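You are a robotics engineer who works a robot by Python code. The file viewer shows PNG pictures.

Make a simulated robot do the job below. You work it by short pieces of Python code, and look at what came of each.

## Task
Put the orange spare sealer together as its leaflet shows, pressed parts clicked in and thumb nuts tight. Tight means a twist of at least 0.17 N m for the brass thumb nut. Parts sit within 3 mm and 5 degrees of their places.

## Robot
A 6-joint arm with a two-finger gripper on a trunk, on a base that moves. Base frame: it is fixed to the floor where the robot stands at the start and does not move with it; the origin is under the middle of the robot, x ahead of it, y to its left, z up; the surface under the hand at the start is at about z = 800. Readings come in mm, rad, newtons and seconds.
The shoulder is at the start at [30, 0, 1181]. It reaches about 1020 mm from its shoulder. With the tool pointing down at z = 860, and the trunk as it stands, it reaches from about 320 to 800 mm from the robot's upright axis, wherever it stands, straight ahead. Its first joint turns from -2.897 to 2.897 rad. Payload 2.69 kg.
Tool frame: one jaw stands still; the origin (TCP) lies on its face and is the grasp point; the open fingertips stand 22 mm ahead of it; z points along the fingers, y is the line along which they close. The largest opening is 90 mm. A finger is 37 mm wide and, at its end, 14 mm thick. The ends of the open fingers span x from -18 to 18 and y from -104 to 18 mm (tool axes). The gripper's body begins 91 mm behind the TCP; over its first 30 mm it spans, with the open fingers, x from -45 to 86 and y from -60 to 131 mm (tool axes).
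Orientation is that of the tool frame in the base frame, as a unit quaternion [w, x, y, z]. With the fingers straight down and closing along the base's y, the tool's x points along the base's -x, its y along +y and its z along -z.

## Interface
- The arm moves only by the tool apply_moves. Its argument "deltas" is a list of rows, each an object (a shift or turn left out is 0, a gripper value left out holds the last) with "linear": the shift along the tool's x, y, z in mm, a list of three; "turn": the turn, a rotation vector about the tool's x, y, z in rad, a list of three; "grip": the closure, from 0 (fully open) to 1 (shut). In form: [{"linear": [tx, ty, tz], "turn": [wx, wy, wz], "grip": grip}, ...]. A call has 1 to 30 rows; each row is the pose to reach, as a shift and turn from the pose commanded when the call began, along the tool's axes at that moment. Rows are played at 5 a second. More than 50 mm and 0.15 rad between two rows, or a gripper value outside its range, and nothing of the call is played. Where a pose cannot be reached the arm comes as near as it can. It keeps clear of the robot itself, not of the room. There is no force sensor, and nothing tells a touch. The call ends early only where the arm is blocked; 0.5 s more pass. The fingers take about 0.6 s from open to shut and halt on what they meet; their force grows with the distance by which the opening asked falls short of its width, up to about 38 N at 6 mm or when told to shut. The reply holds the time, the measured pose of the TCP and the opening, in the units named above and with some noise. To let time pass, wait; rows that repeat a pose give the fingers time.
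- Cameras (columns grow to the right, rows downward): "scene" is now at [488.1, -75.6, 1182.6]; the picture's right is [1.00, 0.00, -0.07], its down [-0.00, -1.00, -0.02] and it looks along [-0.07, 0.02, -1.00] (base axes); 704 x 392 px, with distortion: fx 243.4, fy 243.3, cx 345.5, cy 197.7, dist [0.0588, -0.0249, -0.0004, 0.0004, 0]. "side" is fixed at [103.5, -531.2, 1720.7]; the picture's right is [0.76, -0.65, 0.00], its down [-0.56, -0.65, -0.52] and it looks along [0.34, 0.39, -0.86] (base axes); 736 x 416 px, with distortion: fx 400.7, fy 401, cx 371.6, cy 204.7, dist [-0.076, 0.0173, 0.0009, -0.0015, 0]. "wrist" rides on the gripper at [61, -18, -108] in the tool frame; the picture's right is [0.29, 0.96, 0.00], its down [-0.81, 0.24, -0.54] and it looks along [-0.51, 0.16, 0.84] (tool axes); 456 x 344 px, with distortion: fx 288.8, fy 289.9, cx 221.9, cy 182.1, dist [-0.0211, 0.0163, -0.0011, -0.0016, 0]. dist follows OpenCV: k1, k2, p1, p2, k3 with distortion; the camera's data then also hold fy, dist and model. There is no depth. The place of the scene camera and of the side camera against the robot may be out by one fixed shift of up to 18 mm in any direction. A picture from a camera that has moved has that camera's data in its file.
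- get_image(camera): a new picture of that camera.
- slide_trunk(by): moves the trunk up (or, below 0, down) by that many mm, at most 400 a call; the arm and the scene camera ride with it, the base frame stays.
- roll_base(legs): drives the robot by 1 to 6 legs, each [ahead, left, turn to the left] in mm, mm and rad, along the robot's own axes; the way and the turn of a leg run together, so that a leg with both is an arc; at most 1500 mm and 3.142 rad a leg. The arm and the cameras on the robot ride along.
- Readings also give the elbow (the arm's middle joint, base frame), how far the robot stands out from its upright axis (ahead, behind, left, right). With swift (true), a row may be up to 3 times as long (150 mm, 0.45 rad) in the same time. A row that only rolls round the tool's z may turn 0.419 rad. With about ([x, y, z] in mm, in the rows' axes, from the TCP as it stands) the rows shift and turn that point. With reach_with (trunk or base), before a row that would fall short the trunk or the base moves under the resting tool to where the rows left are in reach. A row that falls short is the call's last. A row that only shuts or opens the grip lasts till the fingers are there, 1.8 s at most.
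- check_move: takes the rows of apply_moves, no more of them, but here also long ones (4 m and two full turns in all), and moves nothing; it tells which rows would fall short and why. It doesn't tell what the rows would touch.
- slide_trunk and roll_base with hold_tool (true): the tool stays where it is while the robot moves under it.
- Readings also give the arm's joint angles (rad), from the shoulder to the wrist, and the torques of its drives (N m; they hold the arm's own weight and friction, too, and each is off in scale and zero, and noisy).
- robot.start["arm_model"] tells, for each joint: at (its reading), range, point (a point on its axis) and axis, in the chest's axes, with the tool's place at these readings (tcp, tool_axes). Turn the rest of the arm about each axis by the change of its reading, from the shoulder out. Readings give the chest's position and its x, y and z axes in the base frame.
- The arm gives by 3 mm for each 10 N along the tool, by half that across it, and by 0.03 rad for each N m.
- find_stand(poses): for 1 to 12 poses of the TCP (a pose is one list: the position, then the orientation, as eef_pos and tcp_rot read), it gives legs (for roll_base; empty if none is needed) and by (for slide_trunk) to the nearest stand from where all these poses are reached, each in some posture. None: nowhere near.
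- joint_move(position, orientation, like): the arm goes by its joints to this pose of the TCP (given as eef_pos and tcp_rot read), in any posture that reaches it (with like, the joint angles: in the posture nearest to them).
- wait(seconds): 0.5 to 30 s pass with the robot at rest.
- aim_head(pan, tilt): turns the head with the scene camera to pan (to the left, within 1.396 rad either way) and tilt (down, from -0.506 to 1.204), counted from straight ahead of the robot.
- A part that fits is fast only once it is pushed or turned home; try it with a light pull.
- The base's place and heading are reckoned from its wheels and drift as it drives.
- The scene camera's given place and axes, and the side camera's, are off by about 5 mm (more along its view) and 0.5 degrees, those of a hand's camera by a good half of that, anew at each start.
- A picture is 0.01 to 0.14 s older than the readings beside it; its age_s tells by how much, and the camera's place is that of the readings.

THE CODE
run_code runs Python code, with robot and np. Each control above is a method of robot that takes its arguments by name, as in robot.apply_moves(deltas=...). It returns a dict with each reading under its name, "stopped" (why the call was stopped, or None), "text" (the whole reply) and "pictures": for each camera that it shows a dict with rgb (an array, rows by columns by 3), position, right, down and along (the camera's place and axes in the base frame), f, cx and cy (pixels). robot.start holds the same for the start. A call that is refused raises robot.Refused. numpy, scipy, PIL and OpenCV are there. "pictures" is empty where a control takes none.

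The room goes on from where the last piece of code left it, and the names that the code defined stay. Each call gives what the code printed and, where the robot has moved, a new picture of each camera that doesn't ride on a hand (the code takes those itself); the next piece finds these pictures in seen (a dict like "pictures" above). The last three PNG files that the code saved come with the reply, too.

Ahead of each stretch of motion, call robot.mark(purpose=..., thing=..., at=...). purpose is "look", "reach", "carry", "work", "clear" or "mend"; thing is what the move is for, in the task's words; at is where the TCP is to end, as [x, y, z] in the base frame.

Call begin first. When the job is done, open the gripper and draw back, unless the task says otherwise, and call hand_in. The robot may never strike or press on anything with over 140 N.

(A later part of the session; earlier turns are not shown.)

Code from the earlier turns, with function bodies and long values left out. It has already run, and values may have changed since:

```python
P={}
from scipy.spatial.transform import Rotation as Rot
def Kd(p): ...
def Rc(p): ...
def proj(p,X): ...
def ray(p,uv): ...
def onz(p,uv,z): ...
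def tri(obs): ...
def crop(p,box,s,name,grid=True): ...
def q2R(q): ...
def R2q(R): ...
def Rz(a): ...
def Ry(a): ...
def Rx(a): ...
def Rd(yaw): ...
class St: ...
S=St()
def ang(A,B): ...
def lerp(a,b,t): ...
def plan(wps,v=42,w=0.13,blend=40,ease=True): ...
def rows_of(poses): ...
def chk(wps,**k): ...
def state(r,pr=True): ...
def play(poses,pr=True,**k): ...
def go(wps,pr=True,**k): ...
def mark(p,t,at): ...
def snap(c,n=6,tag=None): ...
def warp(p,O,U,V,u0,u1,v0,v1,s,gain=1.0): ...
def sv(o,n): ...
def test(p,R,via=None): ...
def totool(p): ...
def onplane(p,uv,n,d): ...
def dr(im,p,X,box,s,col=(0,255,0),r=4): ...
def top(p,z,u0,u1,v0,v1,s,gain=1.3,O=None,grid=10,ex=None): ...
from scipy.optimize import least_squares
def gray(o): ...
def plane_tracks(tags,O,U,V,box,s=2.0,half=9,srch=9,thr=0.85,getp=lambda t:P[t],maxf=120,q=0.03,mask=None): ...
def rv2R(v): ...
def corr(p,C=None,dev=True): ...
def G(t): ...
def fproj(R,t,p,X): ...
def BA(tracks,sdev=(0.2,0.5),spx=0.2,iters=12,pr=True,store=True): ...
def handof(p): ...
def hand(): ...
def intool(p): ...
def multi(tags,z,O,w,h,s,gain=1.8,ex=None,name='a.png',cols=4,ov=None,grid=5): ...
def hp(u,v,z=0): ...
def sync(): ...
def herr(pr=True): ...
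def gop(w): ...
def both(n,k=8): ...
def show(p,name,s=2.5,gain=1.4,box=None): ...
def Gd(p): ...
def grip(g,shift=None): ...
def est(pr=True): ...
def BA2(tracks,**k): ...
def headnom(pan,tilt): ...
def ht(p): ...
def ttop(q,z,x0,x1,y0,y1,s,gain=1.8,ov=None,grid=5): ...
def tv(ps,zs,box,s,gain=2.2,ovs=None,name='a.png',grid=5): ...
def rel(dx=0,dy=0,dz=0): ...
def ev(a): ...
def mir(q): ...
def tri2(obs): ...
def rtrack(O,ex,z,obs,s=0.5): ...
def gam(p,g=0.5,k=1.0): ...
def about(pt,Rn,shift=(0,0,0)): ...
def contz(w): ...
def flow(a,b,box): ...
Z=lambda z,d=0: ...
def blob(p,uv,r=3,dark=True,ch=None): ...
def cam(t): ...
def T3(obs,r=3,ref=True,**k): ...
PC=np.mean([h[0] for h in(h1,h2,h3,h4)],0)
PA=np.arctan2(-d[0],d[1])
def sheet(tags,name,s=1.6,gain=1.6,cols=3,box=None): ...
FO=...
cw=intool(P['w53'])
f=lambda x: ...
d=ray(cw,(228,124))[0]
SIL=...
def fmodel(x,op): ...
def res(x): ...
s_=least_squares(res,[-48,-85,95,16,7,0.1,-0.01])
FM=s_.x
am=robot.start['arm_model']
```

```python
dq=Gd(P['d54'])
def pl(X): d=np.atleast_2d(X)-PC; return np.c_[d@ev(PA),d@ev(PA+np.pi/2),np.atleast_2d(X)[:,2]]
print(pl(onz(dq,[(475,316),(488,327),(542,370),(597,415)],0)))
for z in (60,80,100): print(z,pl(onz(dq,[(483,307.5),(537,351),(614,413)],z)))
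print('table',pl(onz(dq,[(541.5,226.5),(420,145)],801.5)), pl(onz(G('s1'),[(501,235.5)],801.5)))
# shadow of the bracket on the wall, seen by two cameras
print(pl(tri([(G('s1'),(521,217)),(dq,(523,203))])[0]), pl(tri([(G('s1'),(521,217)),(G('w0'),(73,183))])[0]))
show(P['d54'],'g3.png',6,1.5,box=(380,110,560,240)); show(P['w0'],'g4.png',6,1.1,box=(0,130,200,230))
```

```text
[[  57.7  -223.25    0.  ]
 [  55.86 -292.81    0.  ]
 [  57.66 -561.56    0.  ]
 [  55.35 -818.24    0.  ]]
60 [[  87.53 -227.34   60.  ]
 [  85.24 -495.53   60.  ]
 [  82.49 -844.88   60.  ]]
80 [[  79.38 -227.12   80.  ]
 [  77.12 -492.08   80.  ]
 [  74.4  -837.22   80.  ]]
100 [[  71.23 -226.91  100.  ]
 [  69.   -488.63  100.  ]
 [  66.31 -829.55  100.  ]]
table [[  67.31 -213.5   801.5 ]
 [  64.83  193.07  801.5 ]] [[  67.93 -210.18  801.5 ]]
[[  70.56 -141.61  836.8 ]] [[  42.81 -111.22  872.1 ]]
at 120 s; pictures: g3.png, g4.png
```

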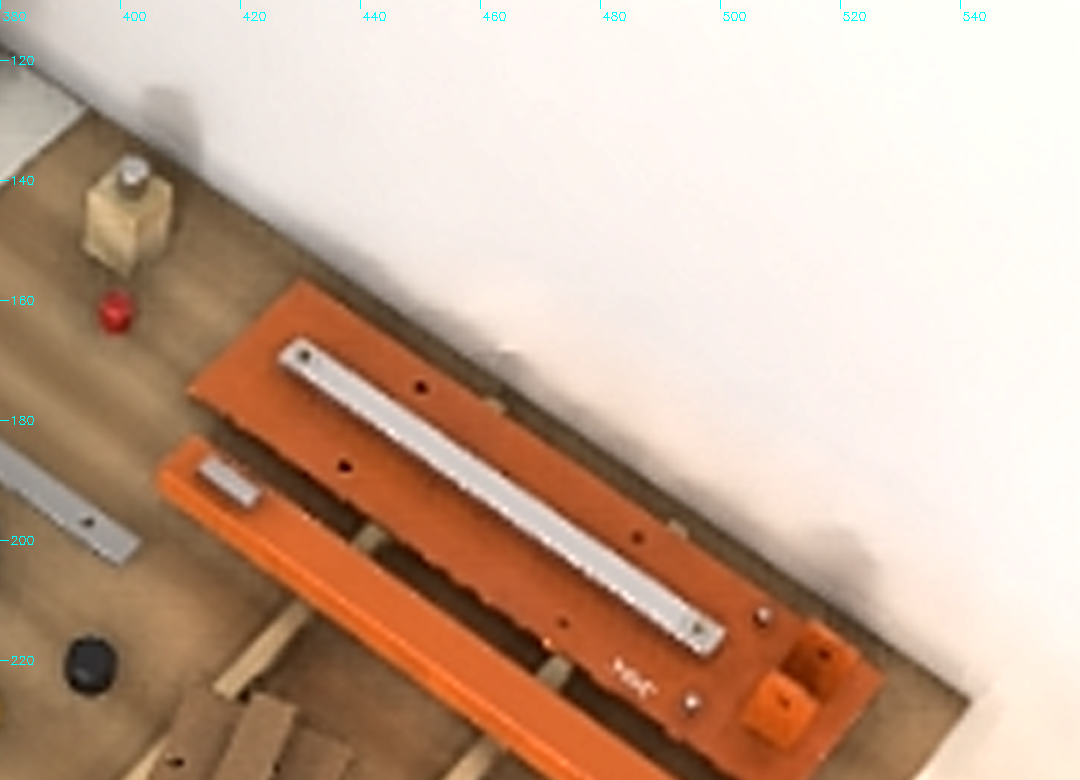

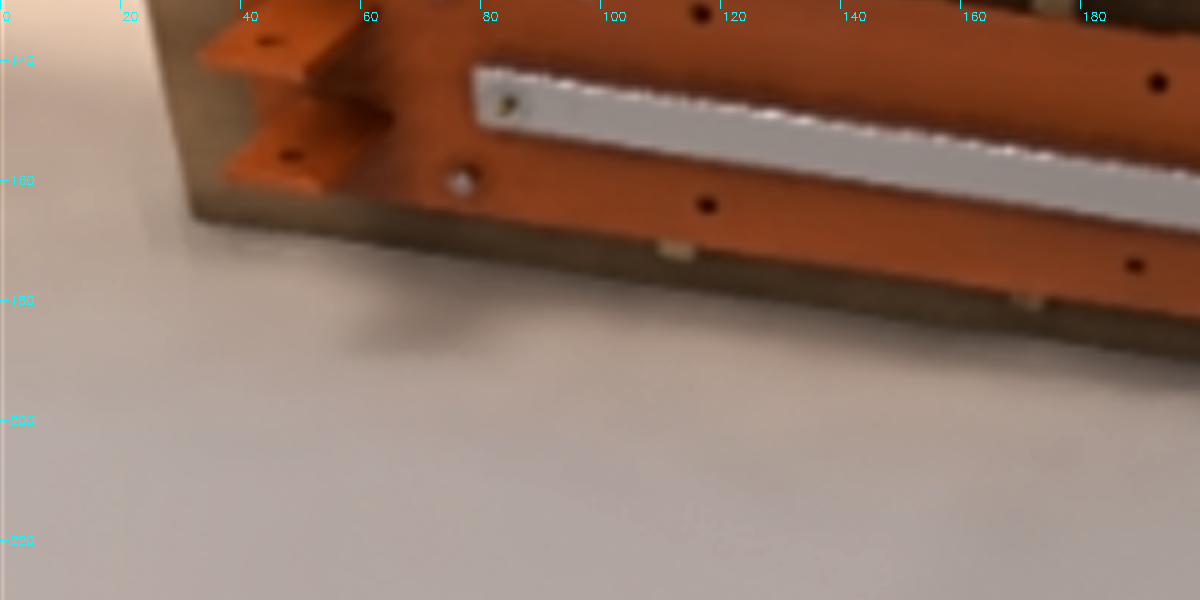

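```python
def pp(u,v,z): return np.r_[(PC+ev(PA)*u+ev(PA+np.pi/2)*v)[:2],z]
mark('clear','green timer',[S.p[0],S.p[1],925])
grip(gop(40),S.R@np.array([0,0.8,0]))
p0=S.p.copy(); Rpl=Rd(np.pi/2+PA)
go([(p0+[0,0,40],None,None,25),(p0+[0,0,72],None,None)],pr=True)
both(54)
show(P['w54'],'h1.png',2.5,1.6)
print(S.last['text'])
```

```text
t 121.1 pos [318.8  46.2 847.1] err [-0.65 -2.56 -0.1 ] rerr [0.002, 0.002, 0.0] open 39.6 stop None 
  q [-0.508, 0.784, 0.0, 2.114, 0.012, 0.244, -2.793] tq [-1.71, -23.44, -0.09, -3.34, -0.03, 0.11, -0.02]
t 122.3 pos [317.8  46.1 919.8] err [-1.65 -2.66  0.6 ] rerr [0.002, 0.002, 0.0] open 39.6 stop None 
  q [-0.51, 0.611, 0.0, 2.145, 0.009, 0.386, -2.787] tq [-1.31, -22.01, 0.34, -5.08, 0.01, 0.08, 0.13]
time_s: 122.3
eef_pos: [317.8, 46.1, 919.8]
tcp_rot: [-0.001, 0.997, 0.074, -0.001]
opening: 39.6
joint angles: [-0.51, 0.611, 0.0, 2.145, 0.009, 0.386, -2.787]
joint torques: [-1.31, -22.01, 0.34, -5.08, 0.01, 0.08, 0.13]
elbow: [159.7, -44.5, 1490.9]
joints allow a turn about the tool's z of: [5.76, -0.175]
trunk travel left (down, up): [-250.0, 290.0]
robot x, y, heading: [-100.4, -169.4, 0.001]
stands out: [502.0, 270.0, 280.0, 270.0]
chest position: [-96.4, -168.7, 1181.5]
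chest axes: [[1.0, 0.0014, -0.0024], [-0.0014, 1.0, -0.0011], [0.0024, 0.0011, 1.0]]
head pan, tilt: [-0.501, 0.497]
at 122 s; pictures: scene, side, h1.png
```

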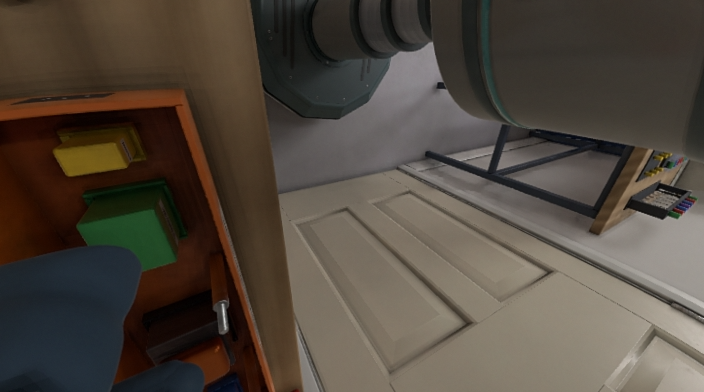

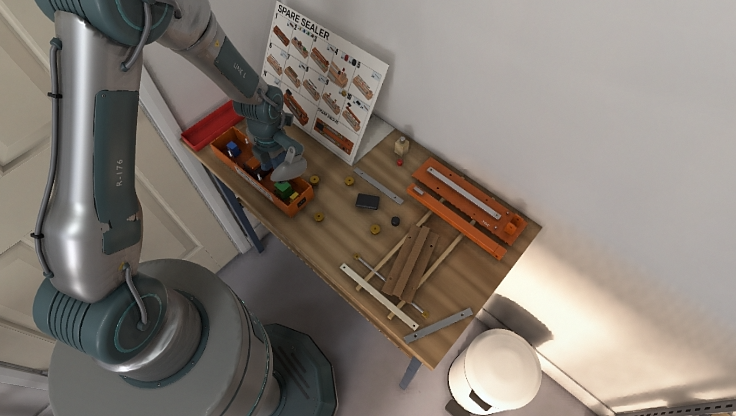

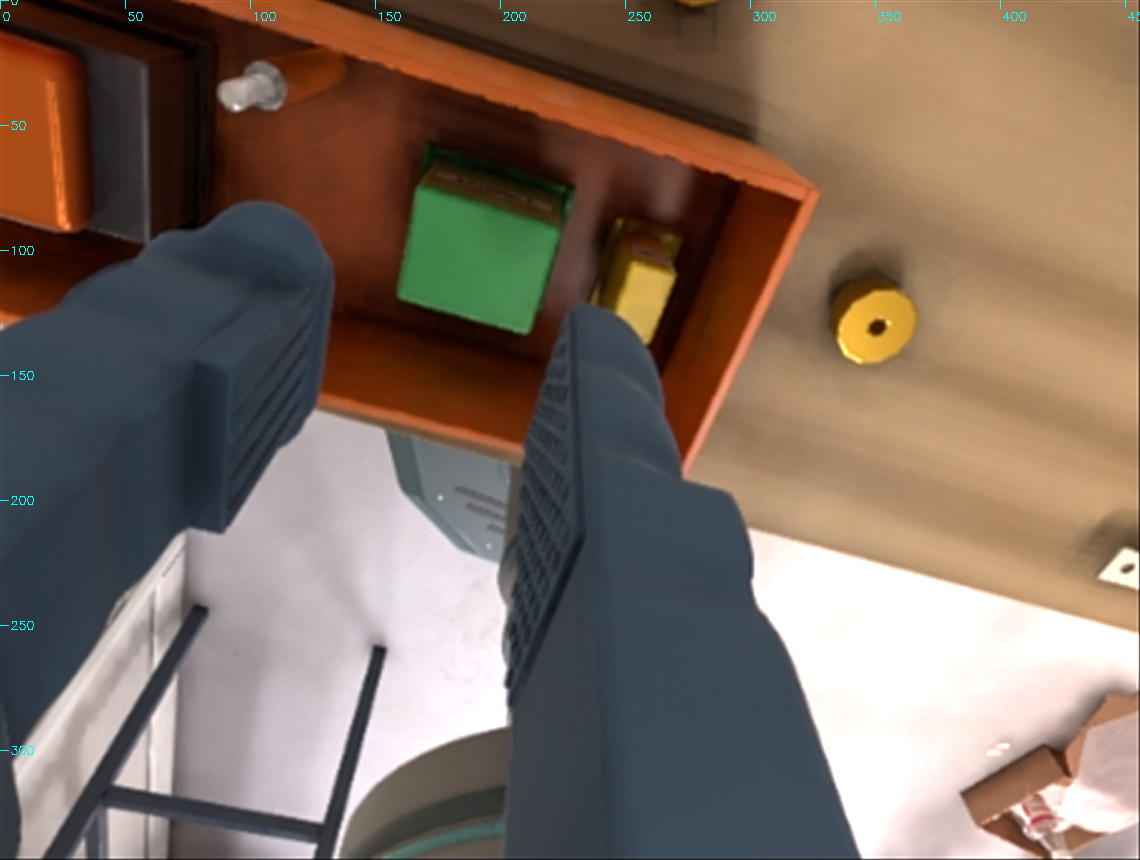

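```python
tg=pp(-40,-20,880)
mark('reach','top plate',pp(-8,-20,836))
wps=[(pp(-130,0,925),Rpl,gop(30)),(tg,Rpl,gop(30))]
chk(wps)
go(wps,w=0.15)
both(55); est()
print(S.last['stands out'],S.last['robot x, y, heading'])
show(P['w55'],'h1.png',2.5,1.6); show(P['s55'],'h2.png',2,1.6)
```

```text
every row is in reach
t 126.2 pos [ 634.  -280.7  878.6] err [-1.47 -2.07 -1.4 ] rerr [0.001, -0.001, -0.001] open 30.4 stop None 
  q [0.155, 1.14, 0.0, 1.077, 0.0, 0.92, -1.848] tq [-1.76, -33.44, 0.3, -8.68, -0.08, 0.0, 0.11]
hand [ 633.86 -280.72  878.97] - cmd [-1.61 -2.09 -1.03] cam-eef [-0.41 -0.04  1.05] rot mrad [-0.18 -1.56 -0.25]
[796.0, 270.0, 270.0, 270.0] [-100.4, -169.4, 0.001]
at 126 s; pictures: scene, side, h1.png, h2.png
```

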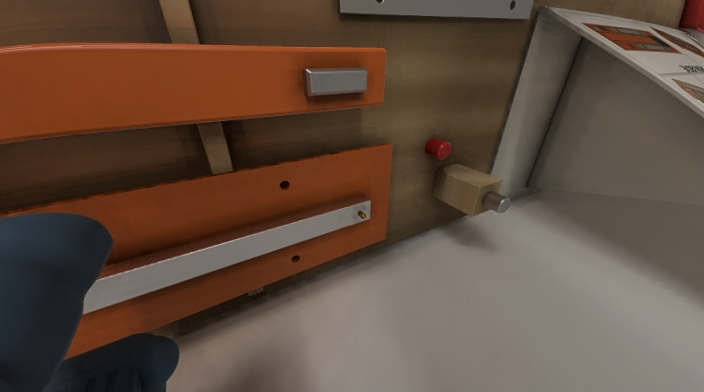

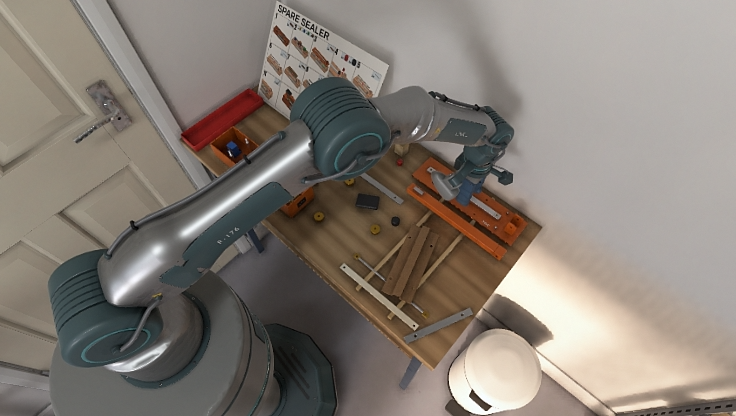

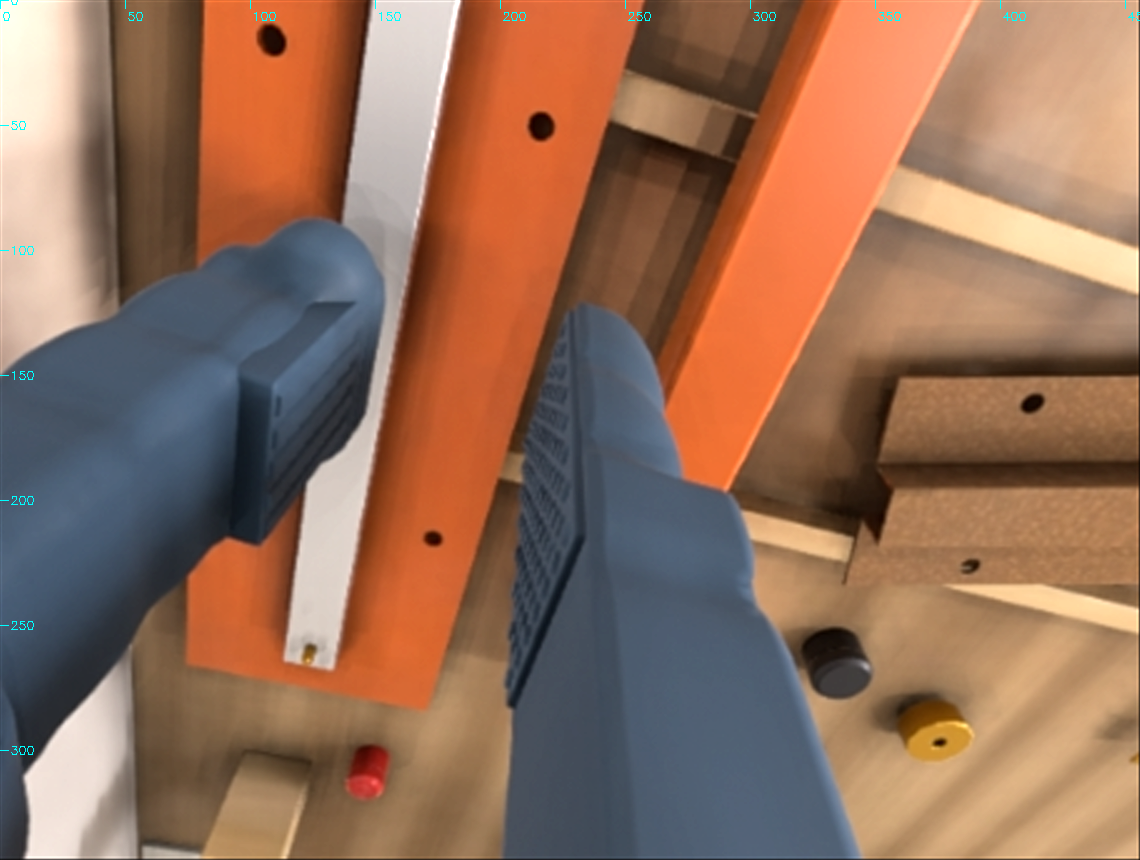

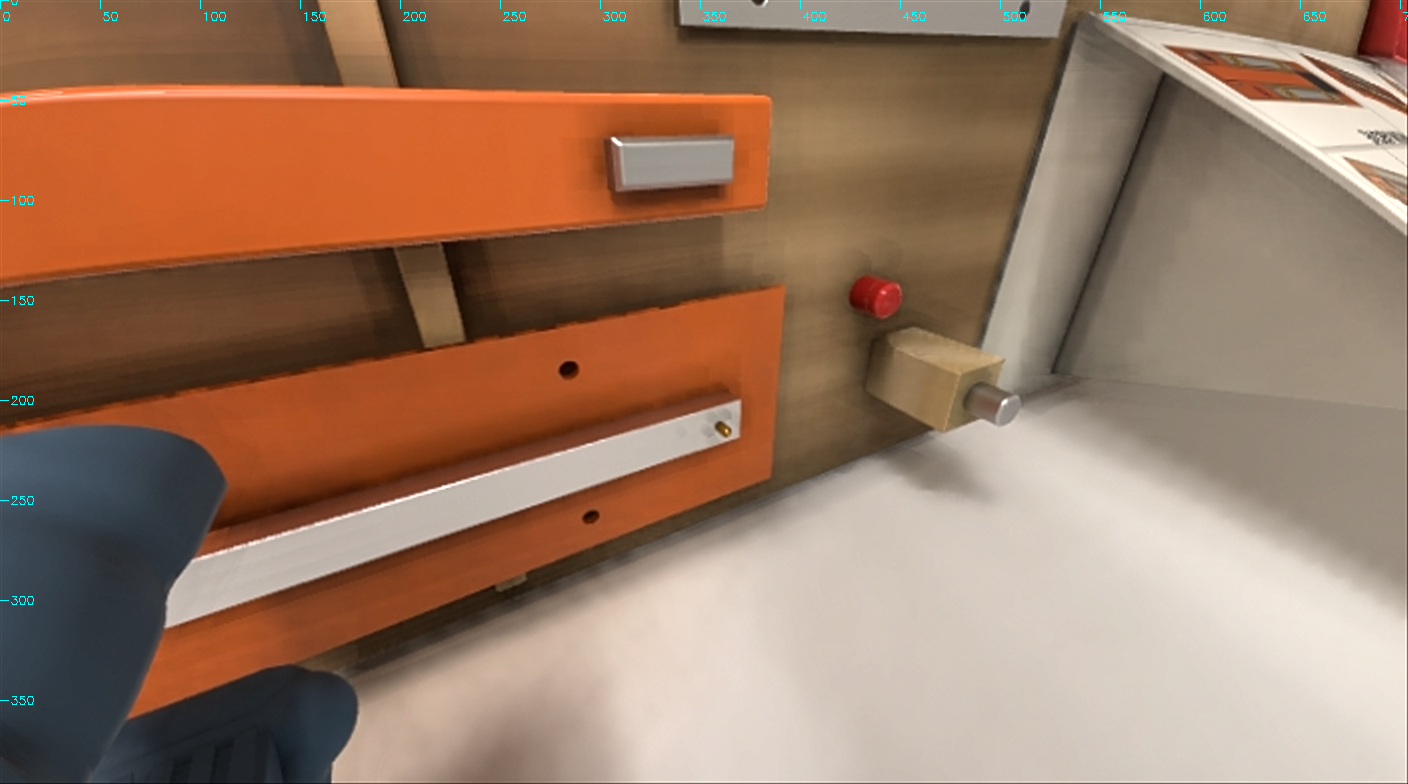

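```python
w_,s_=ht(P['w55']),ht(P['s55'])
def bl(t,uv,r=7,**k): return blob(P[t],uv,r,**k)
print('hole near +v',tri([(w_,bl('w55',(173,215),6)),(s_,bl('s55',(284.5,184.5),8))]))
print('corner',tri([(w_,(171,283.3)),(s_,(391.5,142.3))]),tri([(w_,(74.8,265)),(s_,(386,238.5))]))
print('rail end',tri([(w_,(133.5,267.5)),(s_,(370,199.5))]),tri([(w_,(113.5,264)),(s_,(369.5,218.5))]))
from scipy.spatial.transform import Rotation
# PnP of the plate from the holes
def pose_fit(obs,x0):
    def res(x):
        R=Rot.from_rotvec(x[3:]).as_matrix(); return np.concatenate([proj(q,x[:3]+R@np.array(X,float))[0]-uv for q,X,uv in obs])
    s=least_squares(res,x0); return s.x,np.round(s.fun,2)
# plate coordinates in the tool's axes: x=-v, y=-u
obs=[(w_,(-60,29,0),bl('w55',(173,215),6)),(w_,(60,29,0),bl('w55',(216,50),9)),(w_,(60,-29,0),bl('w55',(108.5,16),9)),(s_,(-60,29,0),bl('s55',(284.5,184.5),8)),(s_,(-60,-29,0),bl('s55',(295,258.5),7))]
x,f=pose_fit(obs,[-20,-40,66,0,0,0]); print(x,x[3:]*1000,f)
tv([P['w55'],P['s55']],[x[2],x[2]-10],(-170,60,-100,20),3.6,1.5,name='i1.png',grid=10)
show(P['s55'],'i2.png',10,1.6,box=(320,170,400,250))
```

```text
hole near +v (array([-81.53, -11.34,  63.65]), [0.31, 0.31])
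corner (array([-160.21,    2.31,   64.28]), [0.16, 0.16]) (array([-161.81,  -82.46,   64.49]), [0.28, 0.28])
rail end (array([-136.62,  -31.96,   53.98]), [0.03, 0.03]) (array([-136.87,  -47.9 ,   53.88]), [0.19, 0.19])
[-22.35 -40.57  64.34  -0.01   0.01  -0.  ] [-10.48  12.    -0.33] [ 0.08 -0.41  0.48 -0.2  -0.3  -1.06  1.25 -0.3   0.65 -0.46]
at 126 s; pictures: i1.png, i2.png
```

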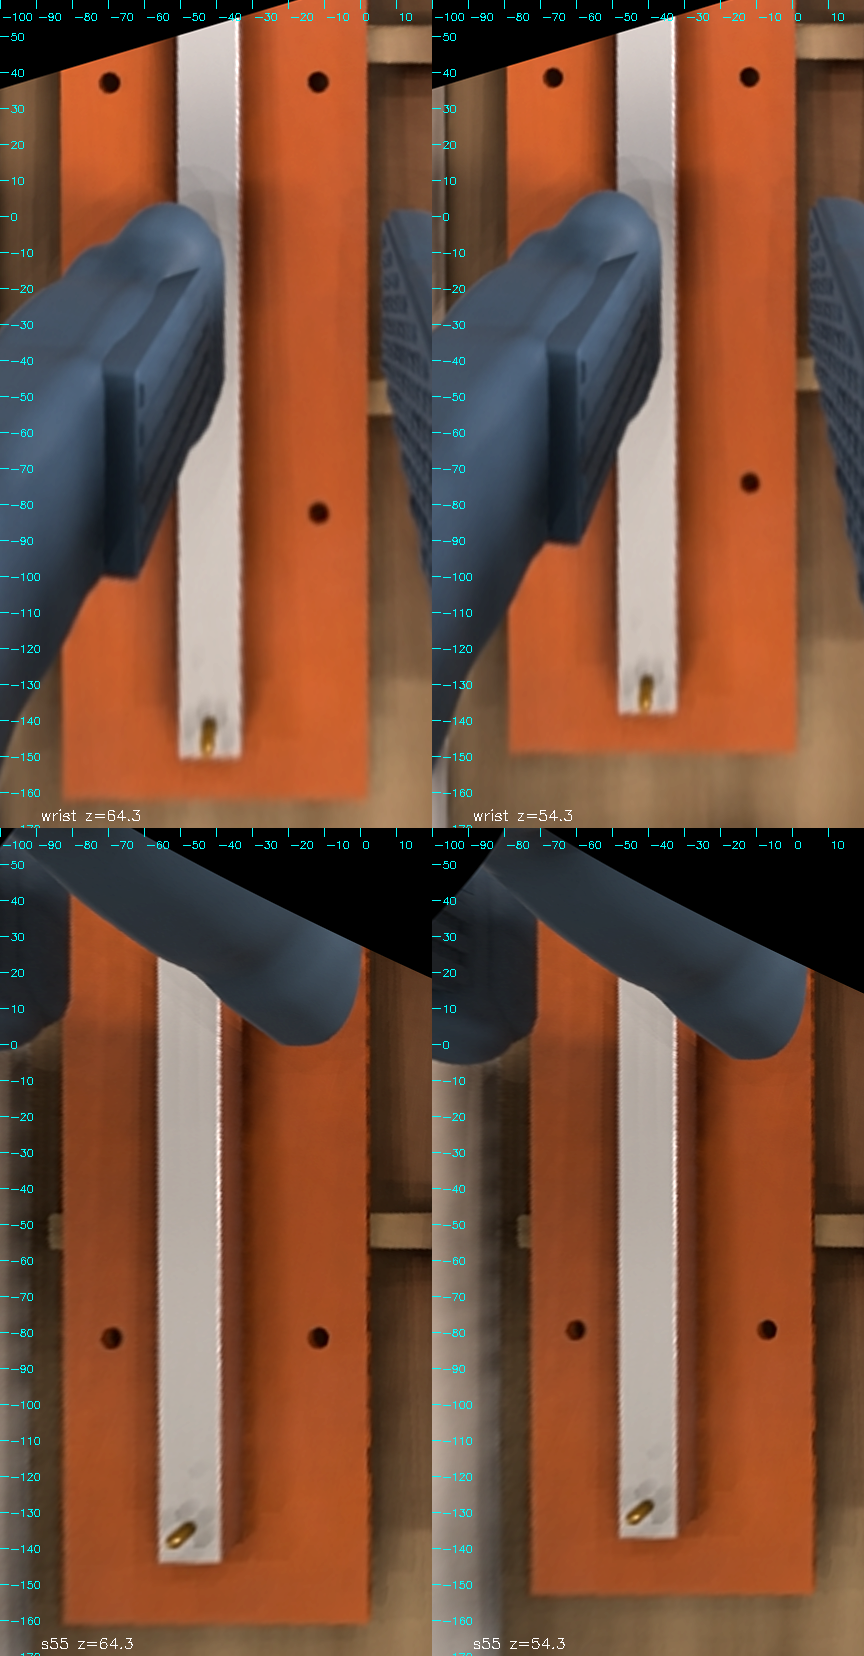

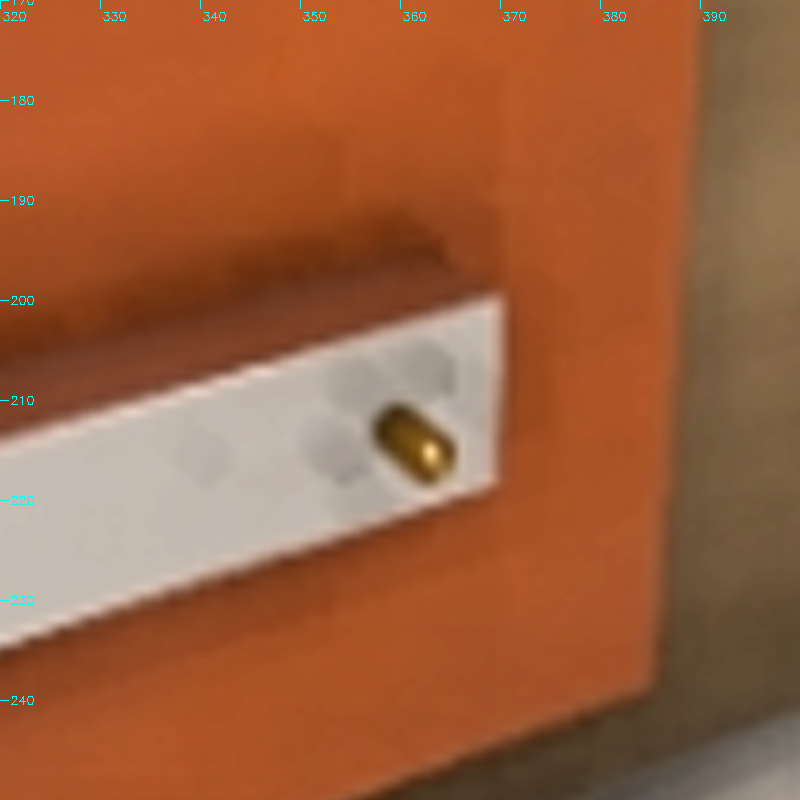

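```python
a=rel(0,-29.5,24); b=rel(0,-30.6,42.3)
mark('reach','top plate',b)
go([(a,None,None,25),(b,None,None,12)],blend=8)
both(56); est(); print(S.last['stands out'])
tv([P['w56'],P['s56']],[22,12],(-130,60,-60,40),4,1.5,name='i1.png',grid=10)
```

```text
t 127.2 pos [ 664.7 -277.4  837.4] err [-1.13 -2.56 -0.3 ] rerr [0.001, 0.001, 0.0] open 30.4 stop None 
  q [0.145, 1.304, 0.0, 0.843, 0.0, 0.991, -1.838] tq [-1.75, -35.22, 0.36, -8.28, 0.12, 0.09, 0.06]
hand [ 664.6  -277.56  837.45] - cmd [-1.23 -2.72 -0.25] cam-eef [-0.28 -0.47  0.13] rot mrad [ 0.34  0.35 -0.95]
[826.0, 270.0, 270.0, 270.0]
at 127 s; pictures: scene, side, i1.png
```

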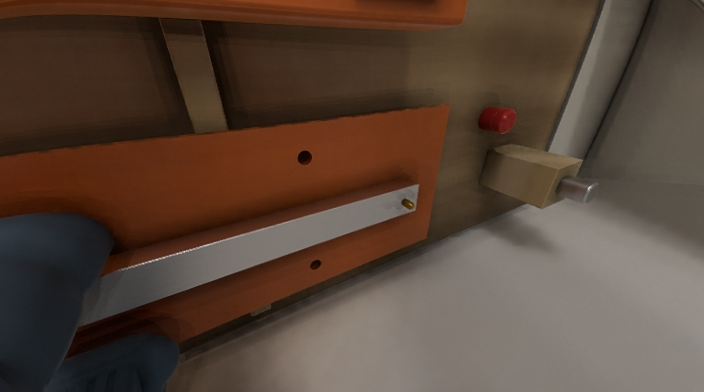

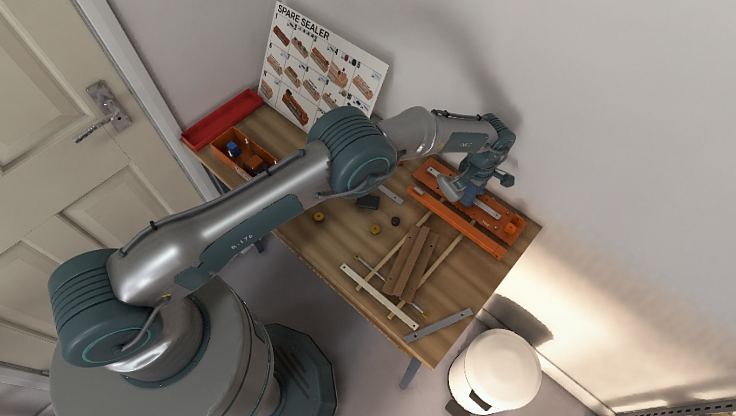

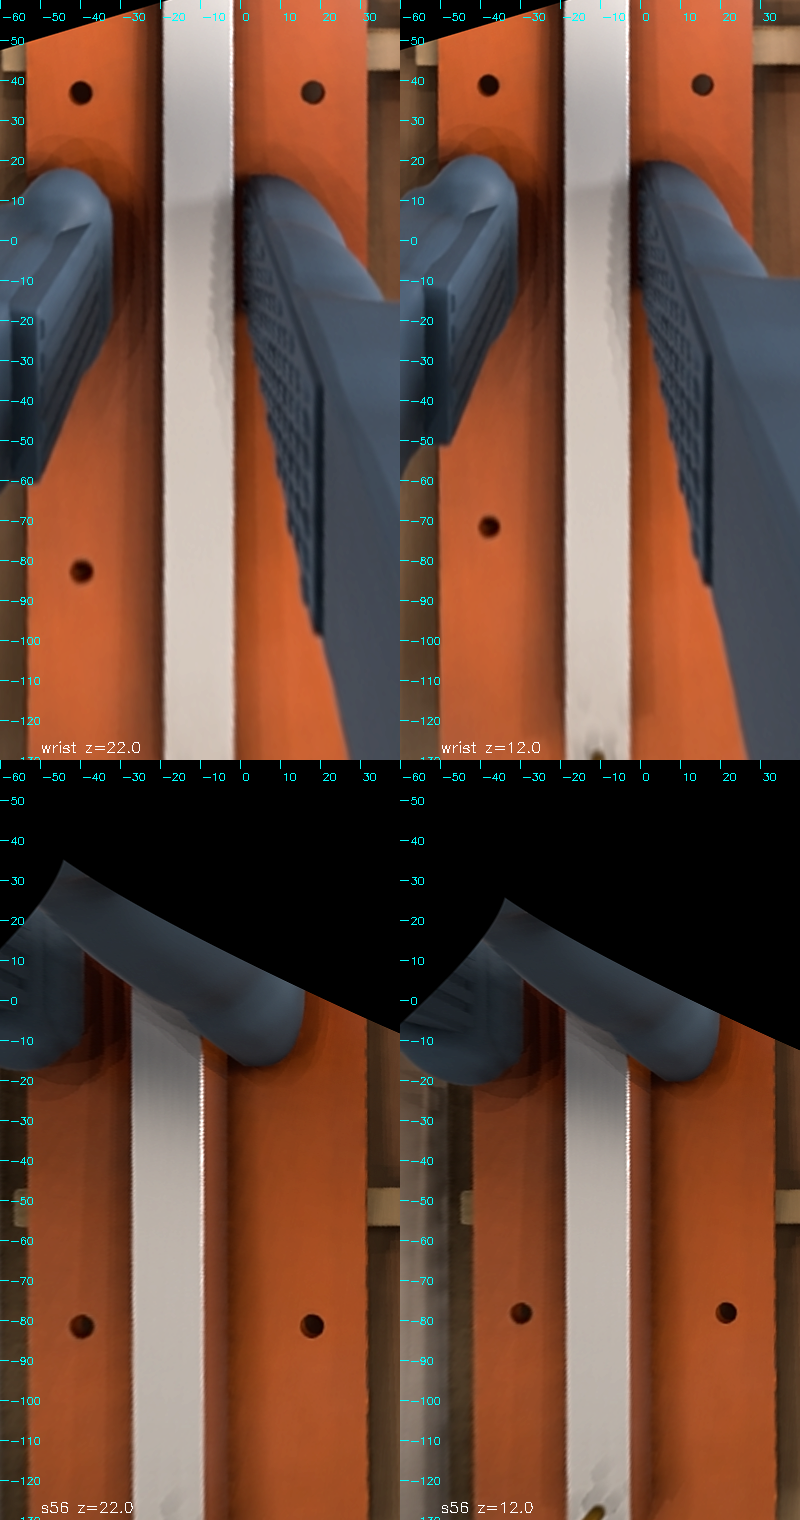

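```python
grip(1.0,S.R@np.array([0,-2.3,0.7]))
both(57); est()
def holes(n,guess,name='i1.png',pr=True,dx=60,dy=29):
    w_,s_=ht(P['w%s'%n]),ht(P['s%s'%n]); x0=np.array(guess,float); obs=[]
    return w_,s_
tv([P['w57'],P['s57']],[22,12],(-130,60,-60,40),4,1.5,name='i1.png',grid=10)
```

```text
t 127.9 pos [ 666.7 -278.4  837.1] err [-1.42 -3.84  0.1 ] rerr [-0.0, 0.003, -0.001] open 0.0 stop None 
  q [0.145, 1.318, 0.0, 0.813, 0.0, 1.007, -1.836] tq [-1.72, -32.92, 0.43, -8.81, 0.09, -0.01, 0.04]
hand [ 667.04 -278.48  837.43] - cmd [-1.08 -3.92  0.43] cam-eef [ 0.97 -0.22  0.94] rot mrad [-1.02 -0.23 -0.72]
at 128 s; pictures: scene, side, i1.png
```

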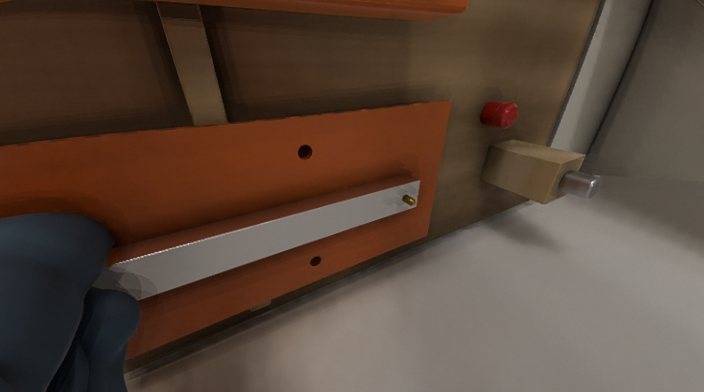

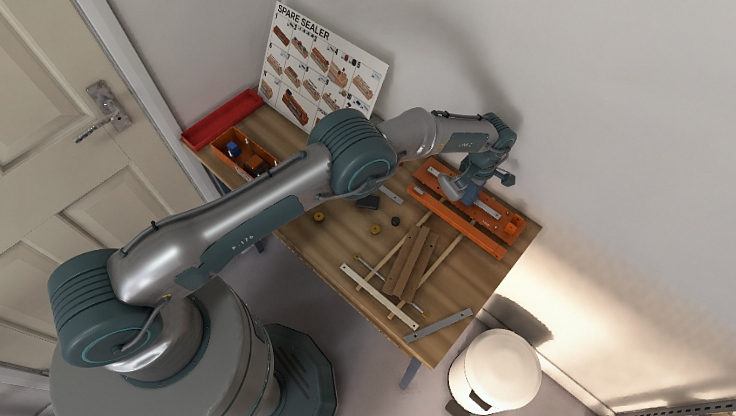

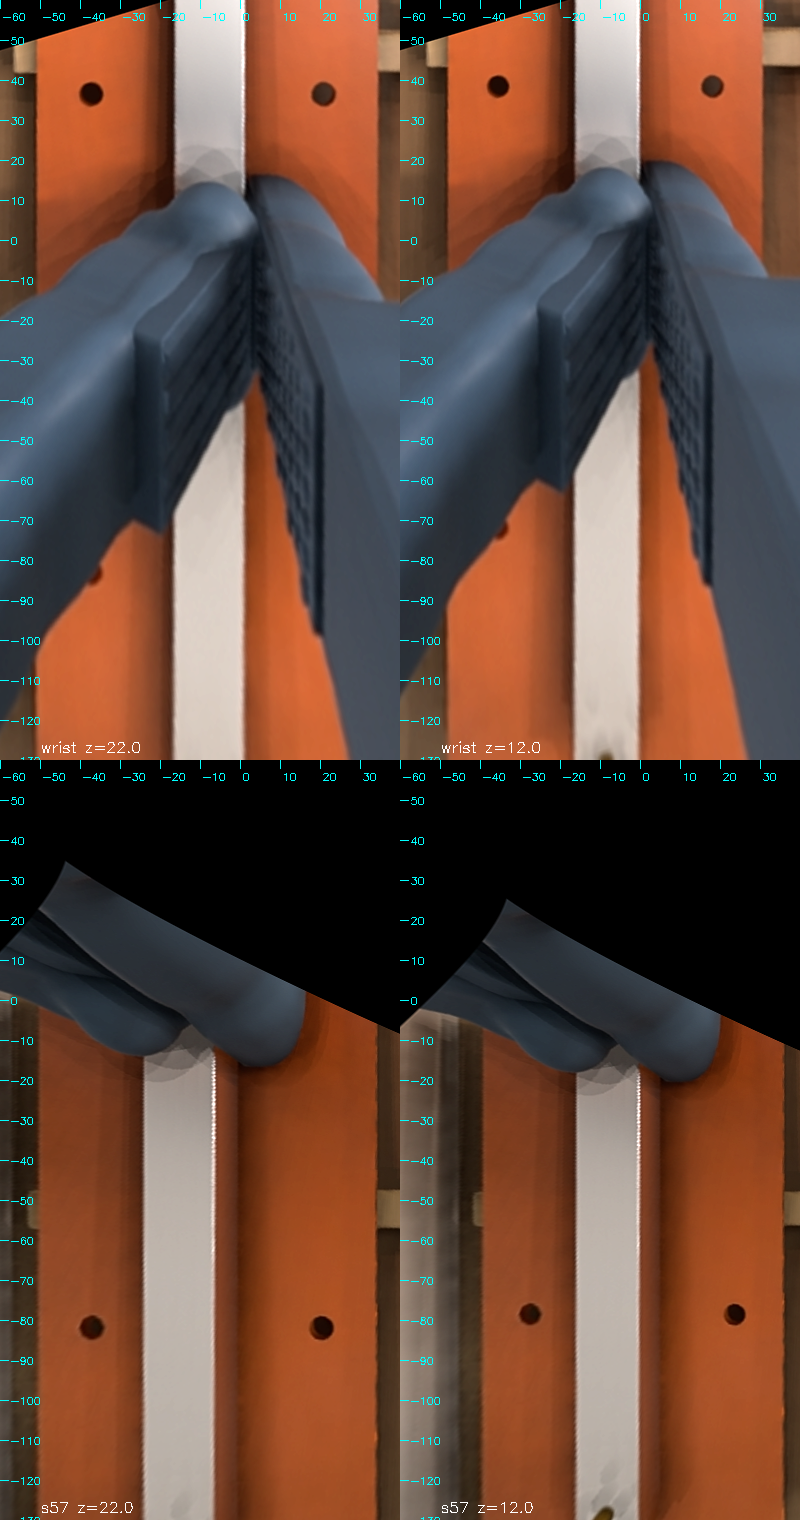

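```python
print(tri([(G('s55'),(384.5,103.5)),(G('s56'),(463,23.5))]))
tv([P['w57'],P['w55']],[22,4,64,46],(-40,60,0,110),4,1.5,name='j1.png',grid=10)
multi(['s0','s1','w0','s55','w55'],832,pp(-85,-20,0),40,170,3.5,1.4,ex=ev(PA),grid=10,name='j2.png',cols=5);
```

```text
(array([ 586.52, -147.11,  833.72]), [0.19, 0.19])
at 128 s; pictures: j1.png, j2.png
```

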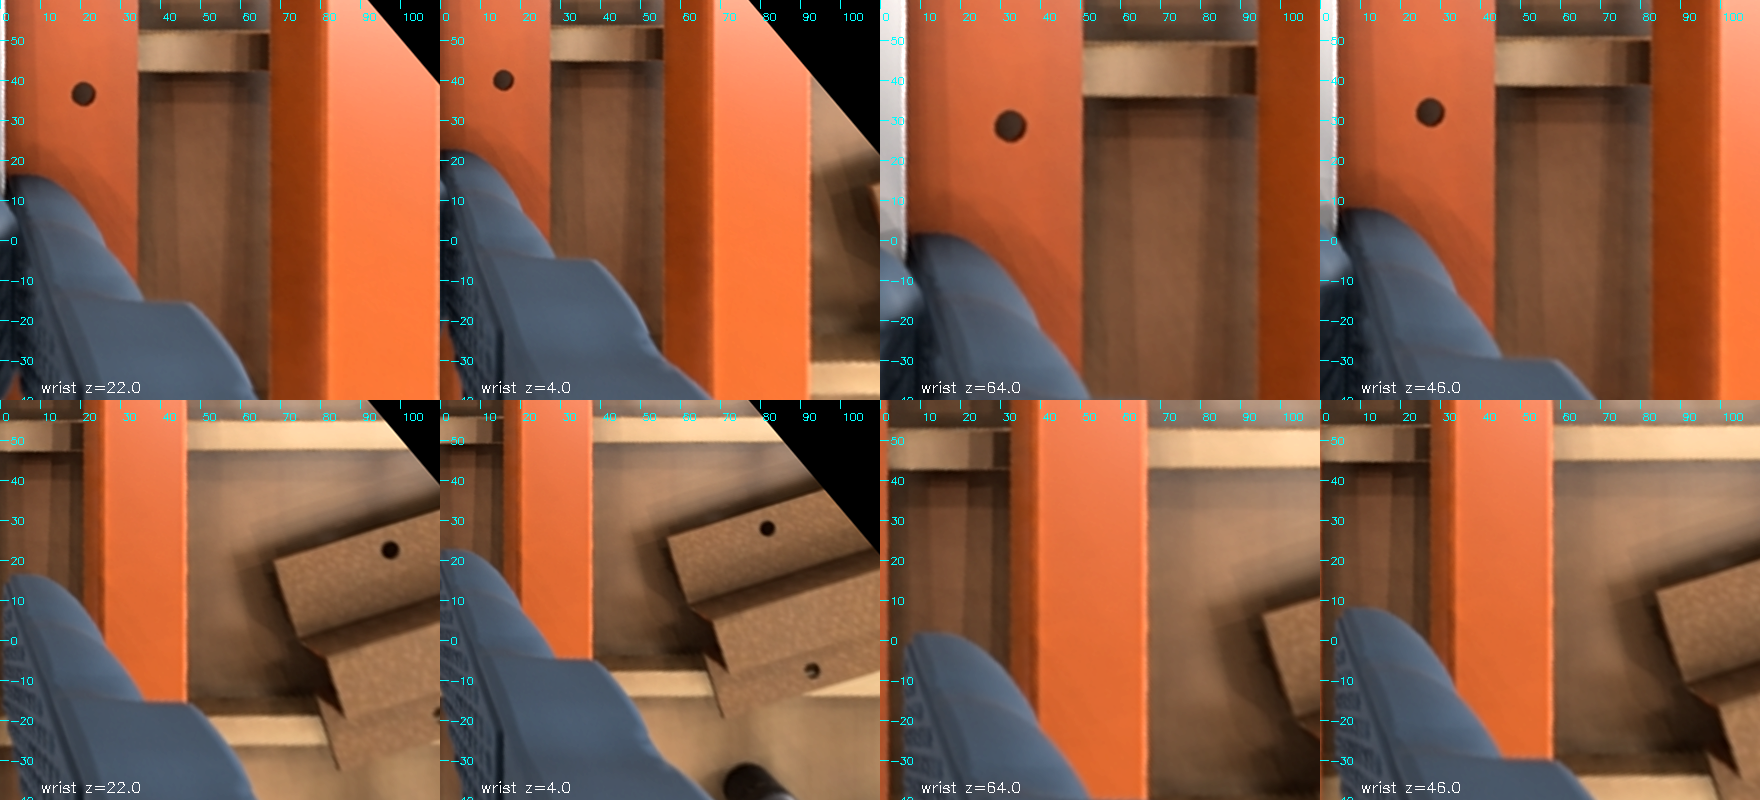

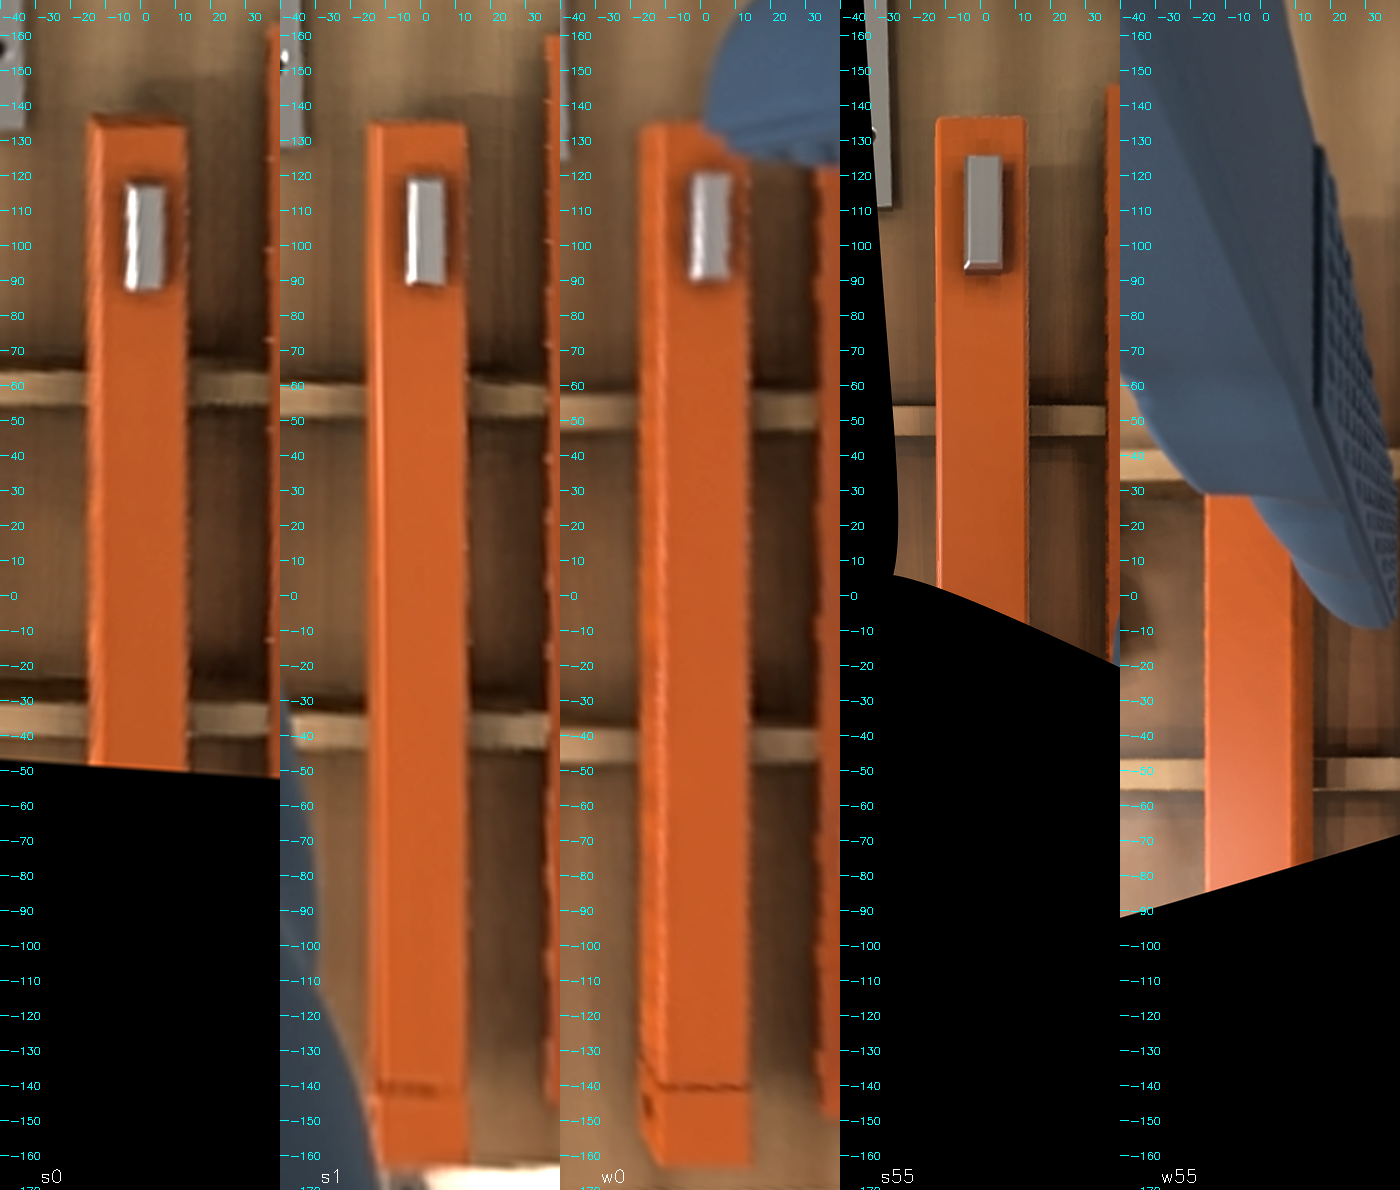

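```python
a=rel(0,8,-12); b=rel(0,37,-11); c=rel(0,36.8,5.0)
mark('mend','top plate',c)
go([(a,None,gop(25),14),(b,None,gop(60),14),(c,None,gop(60),9)],blend=6)
both(58); est()
tv([P['w58'],P['s58']],[17,7],(-130,60,-90,20),4,1.5,name='i1.png',grid=10)
```

```text
t 129.4 pos [ 630.4 -281.4  830.4] err [-1.2  -2.29 -1.6 ] rerr [0.001, 0.001, -0.001] open 59.1 stop None 
  q [0.157, 1.213, 0.0, 1.063, 0.0, 0.862, -1.85] tq [-0.98, -33.72, 0.43, -8.61, -0.02, 0.05, 0.11]
hand [ 630.36 -281.42  831.  ] - cmd [-1.24 -2.31 -1.  ] cam-eef [-0.1  -0.06  1.71] rot mrad [-0.53  1.52 -0.96]
at 129 s; pictures: scene, side, i1.png
```

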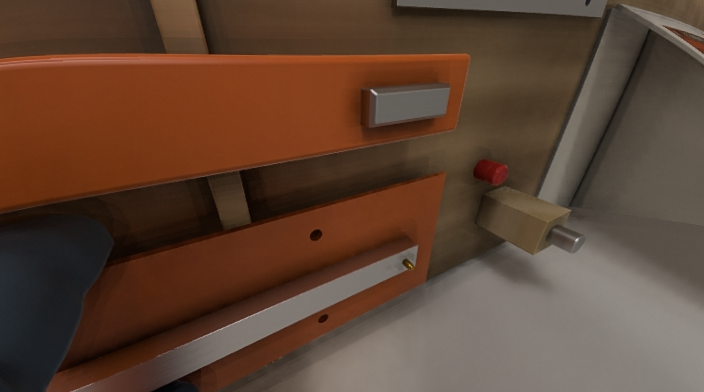

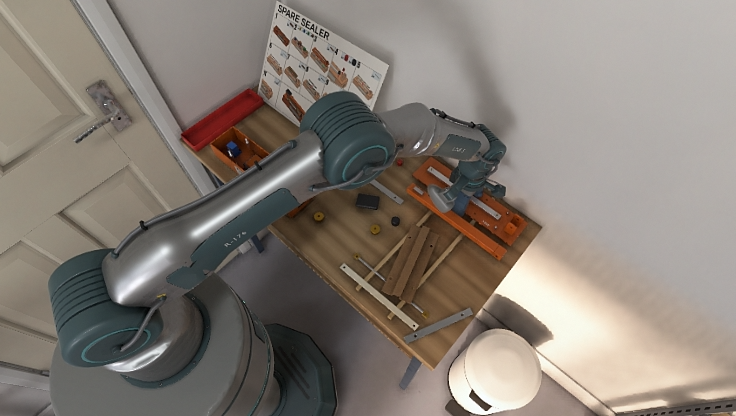

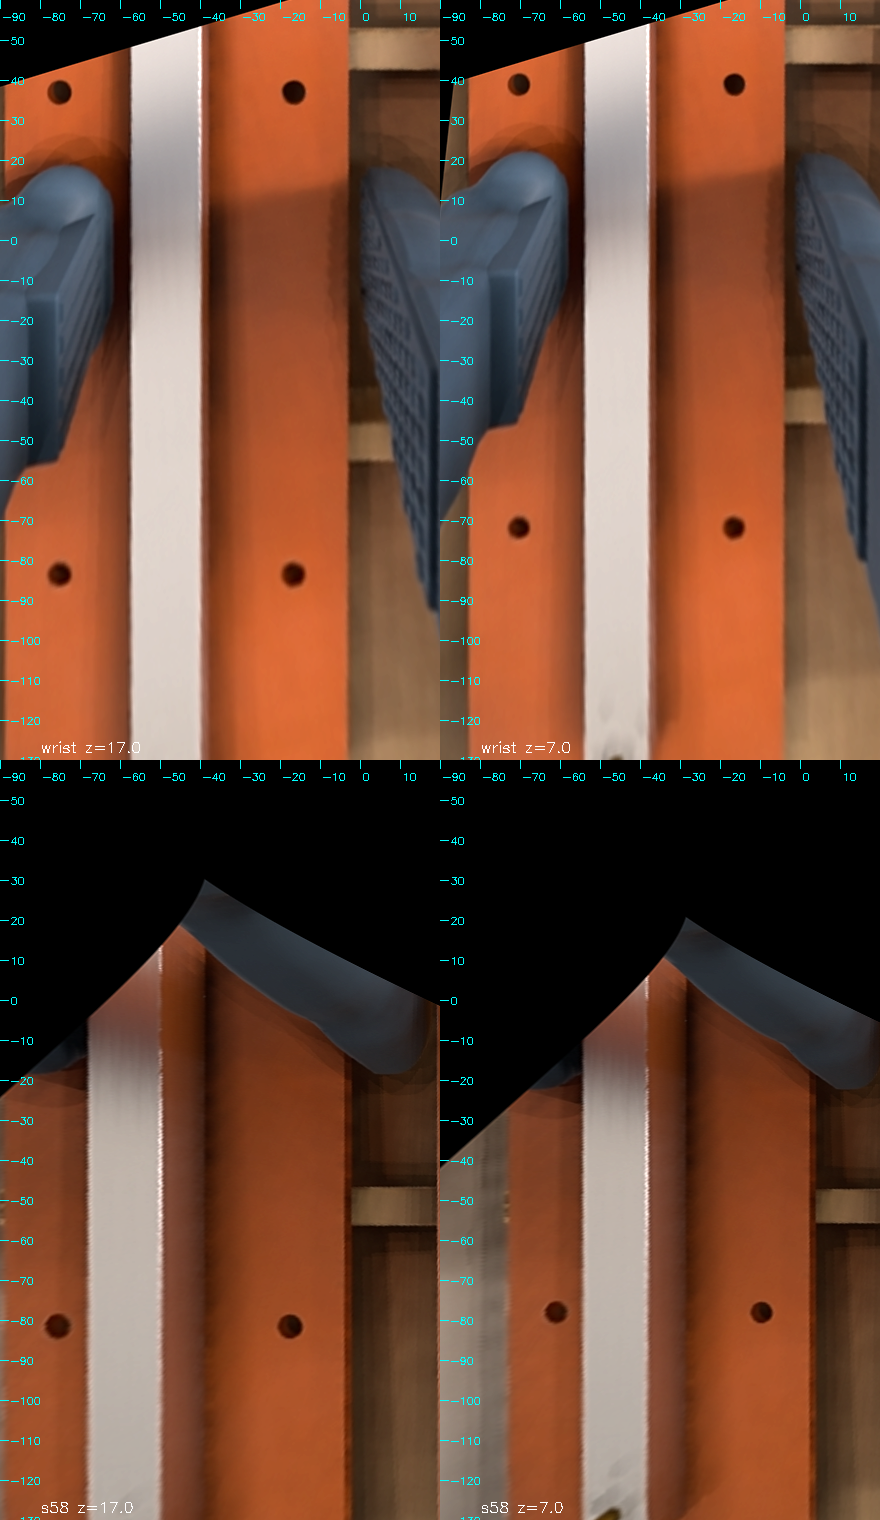

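```python
p1=rel(0,-2.8,0.7)
play([(p1,S.R,gop(56)),(p1,S.R,gop(50)),(p1,S.R,1.0)])
both(59); est()
tv([P['w59'],P['s59']],[16,6],(-130,60,-90,20),4,1.5,name='i1.png',grid=10)
```

```text
t 130.7 pos [ 633.9 -282.2  831. ] err [-0.48 -3.44 -0.3 ] rerr [0.0, -0.006, -0.001] open 50.1 stop None 
  q [0.157, 1.222, 0.0, 1.045, 0.002, 0.867, -1.852] tq [-1.16, -29.41, 0.41, -6.01, -0.1, -0.32, 0.06]
hand [ 633.96 -282.2   831.68] - cmd [-0.42 -3.44  0.38] cam-eef [ 0.18 -0.    1.95] rot mrad [-0.67 -4.32 -0.11]
at 131 s; pictures: scene, side, i1.png
```

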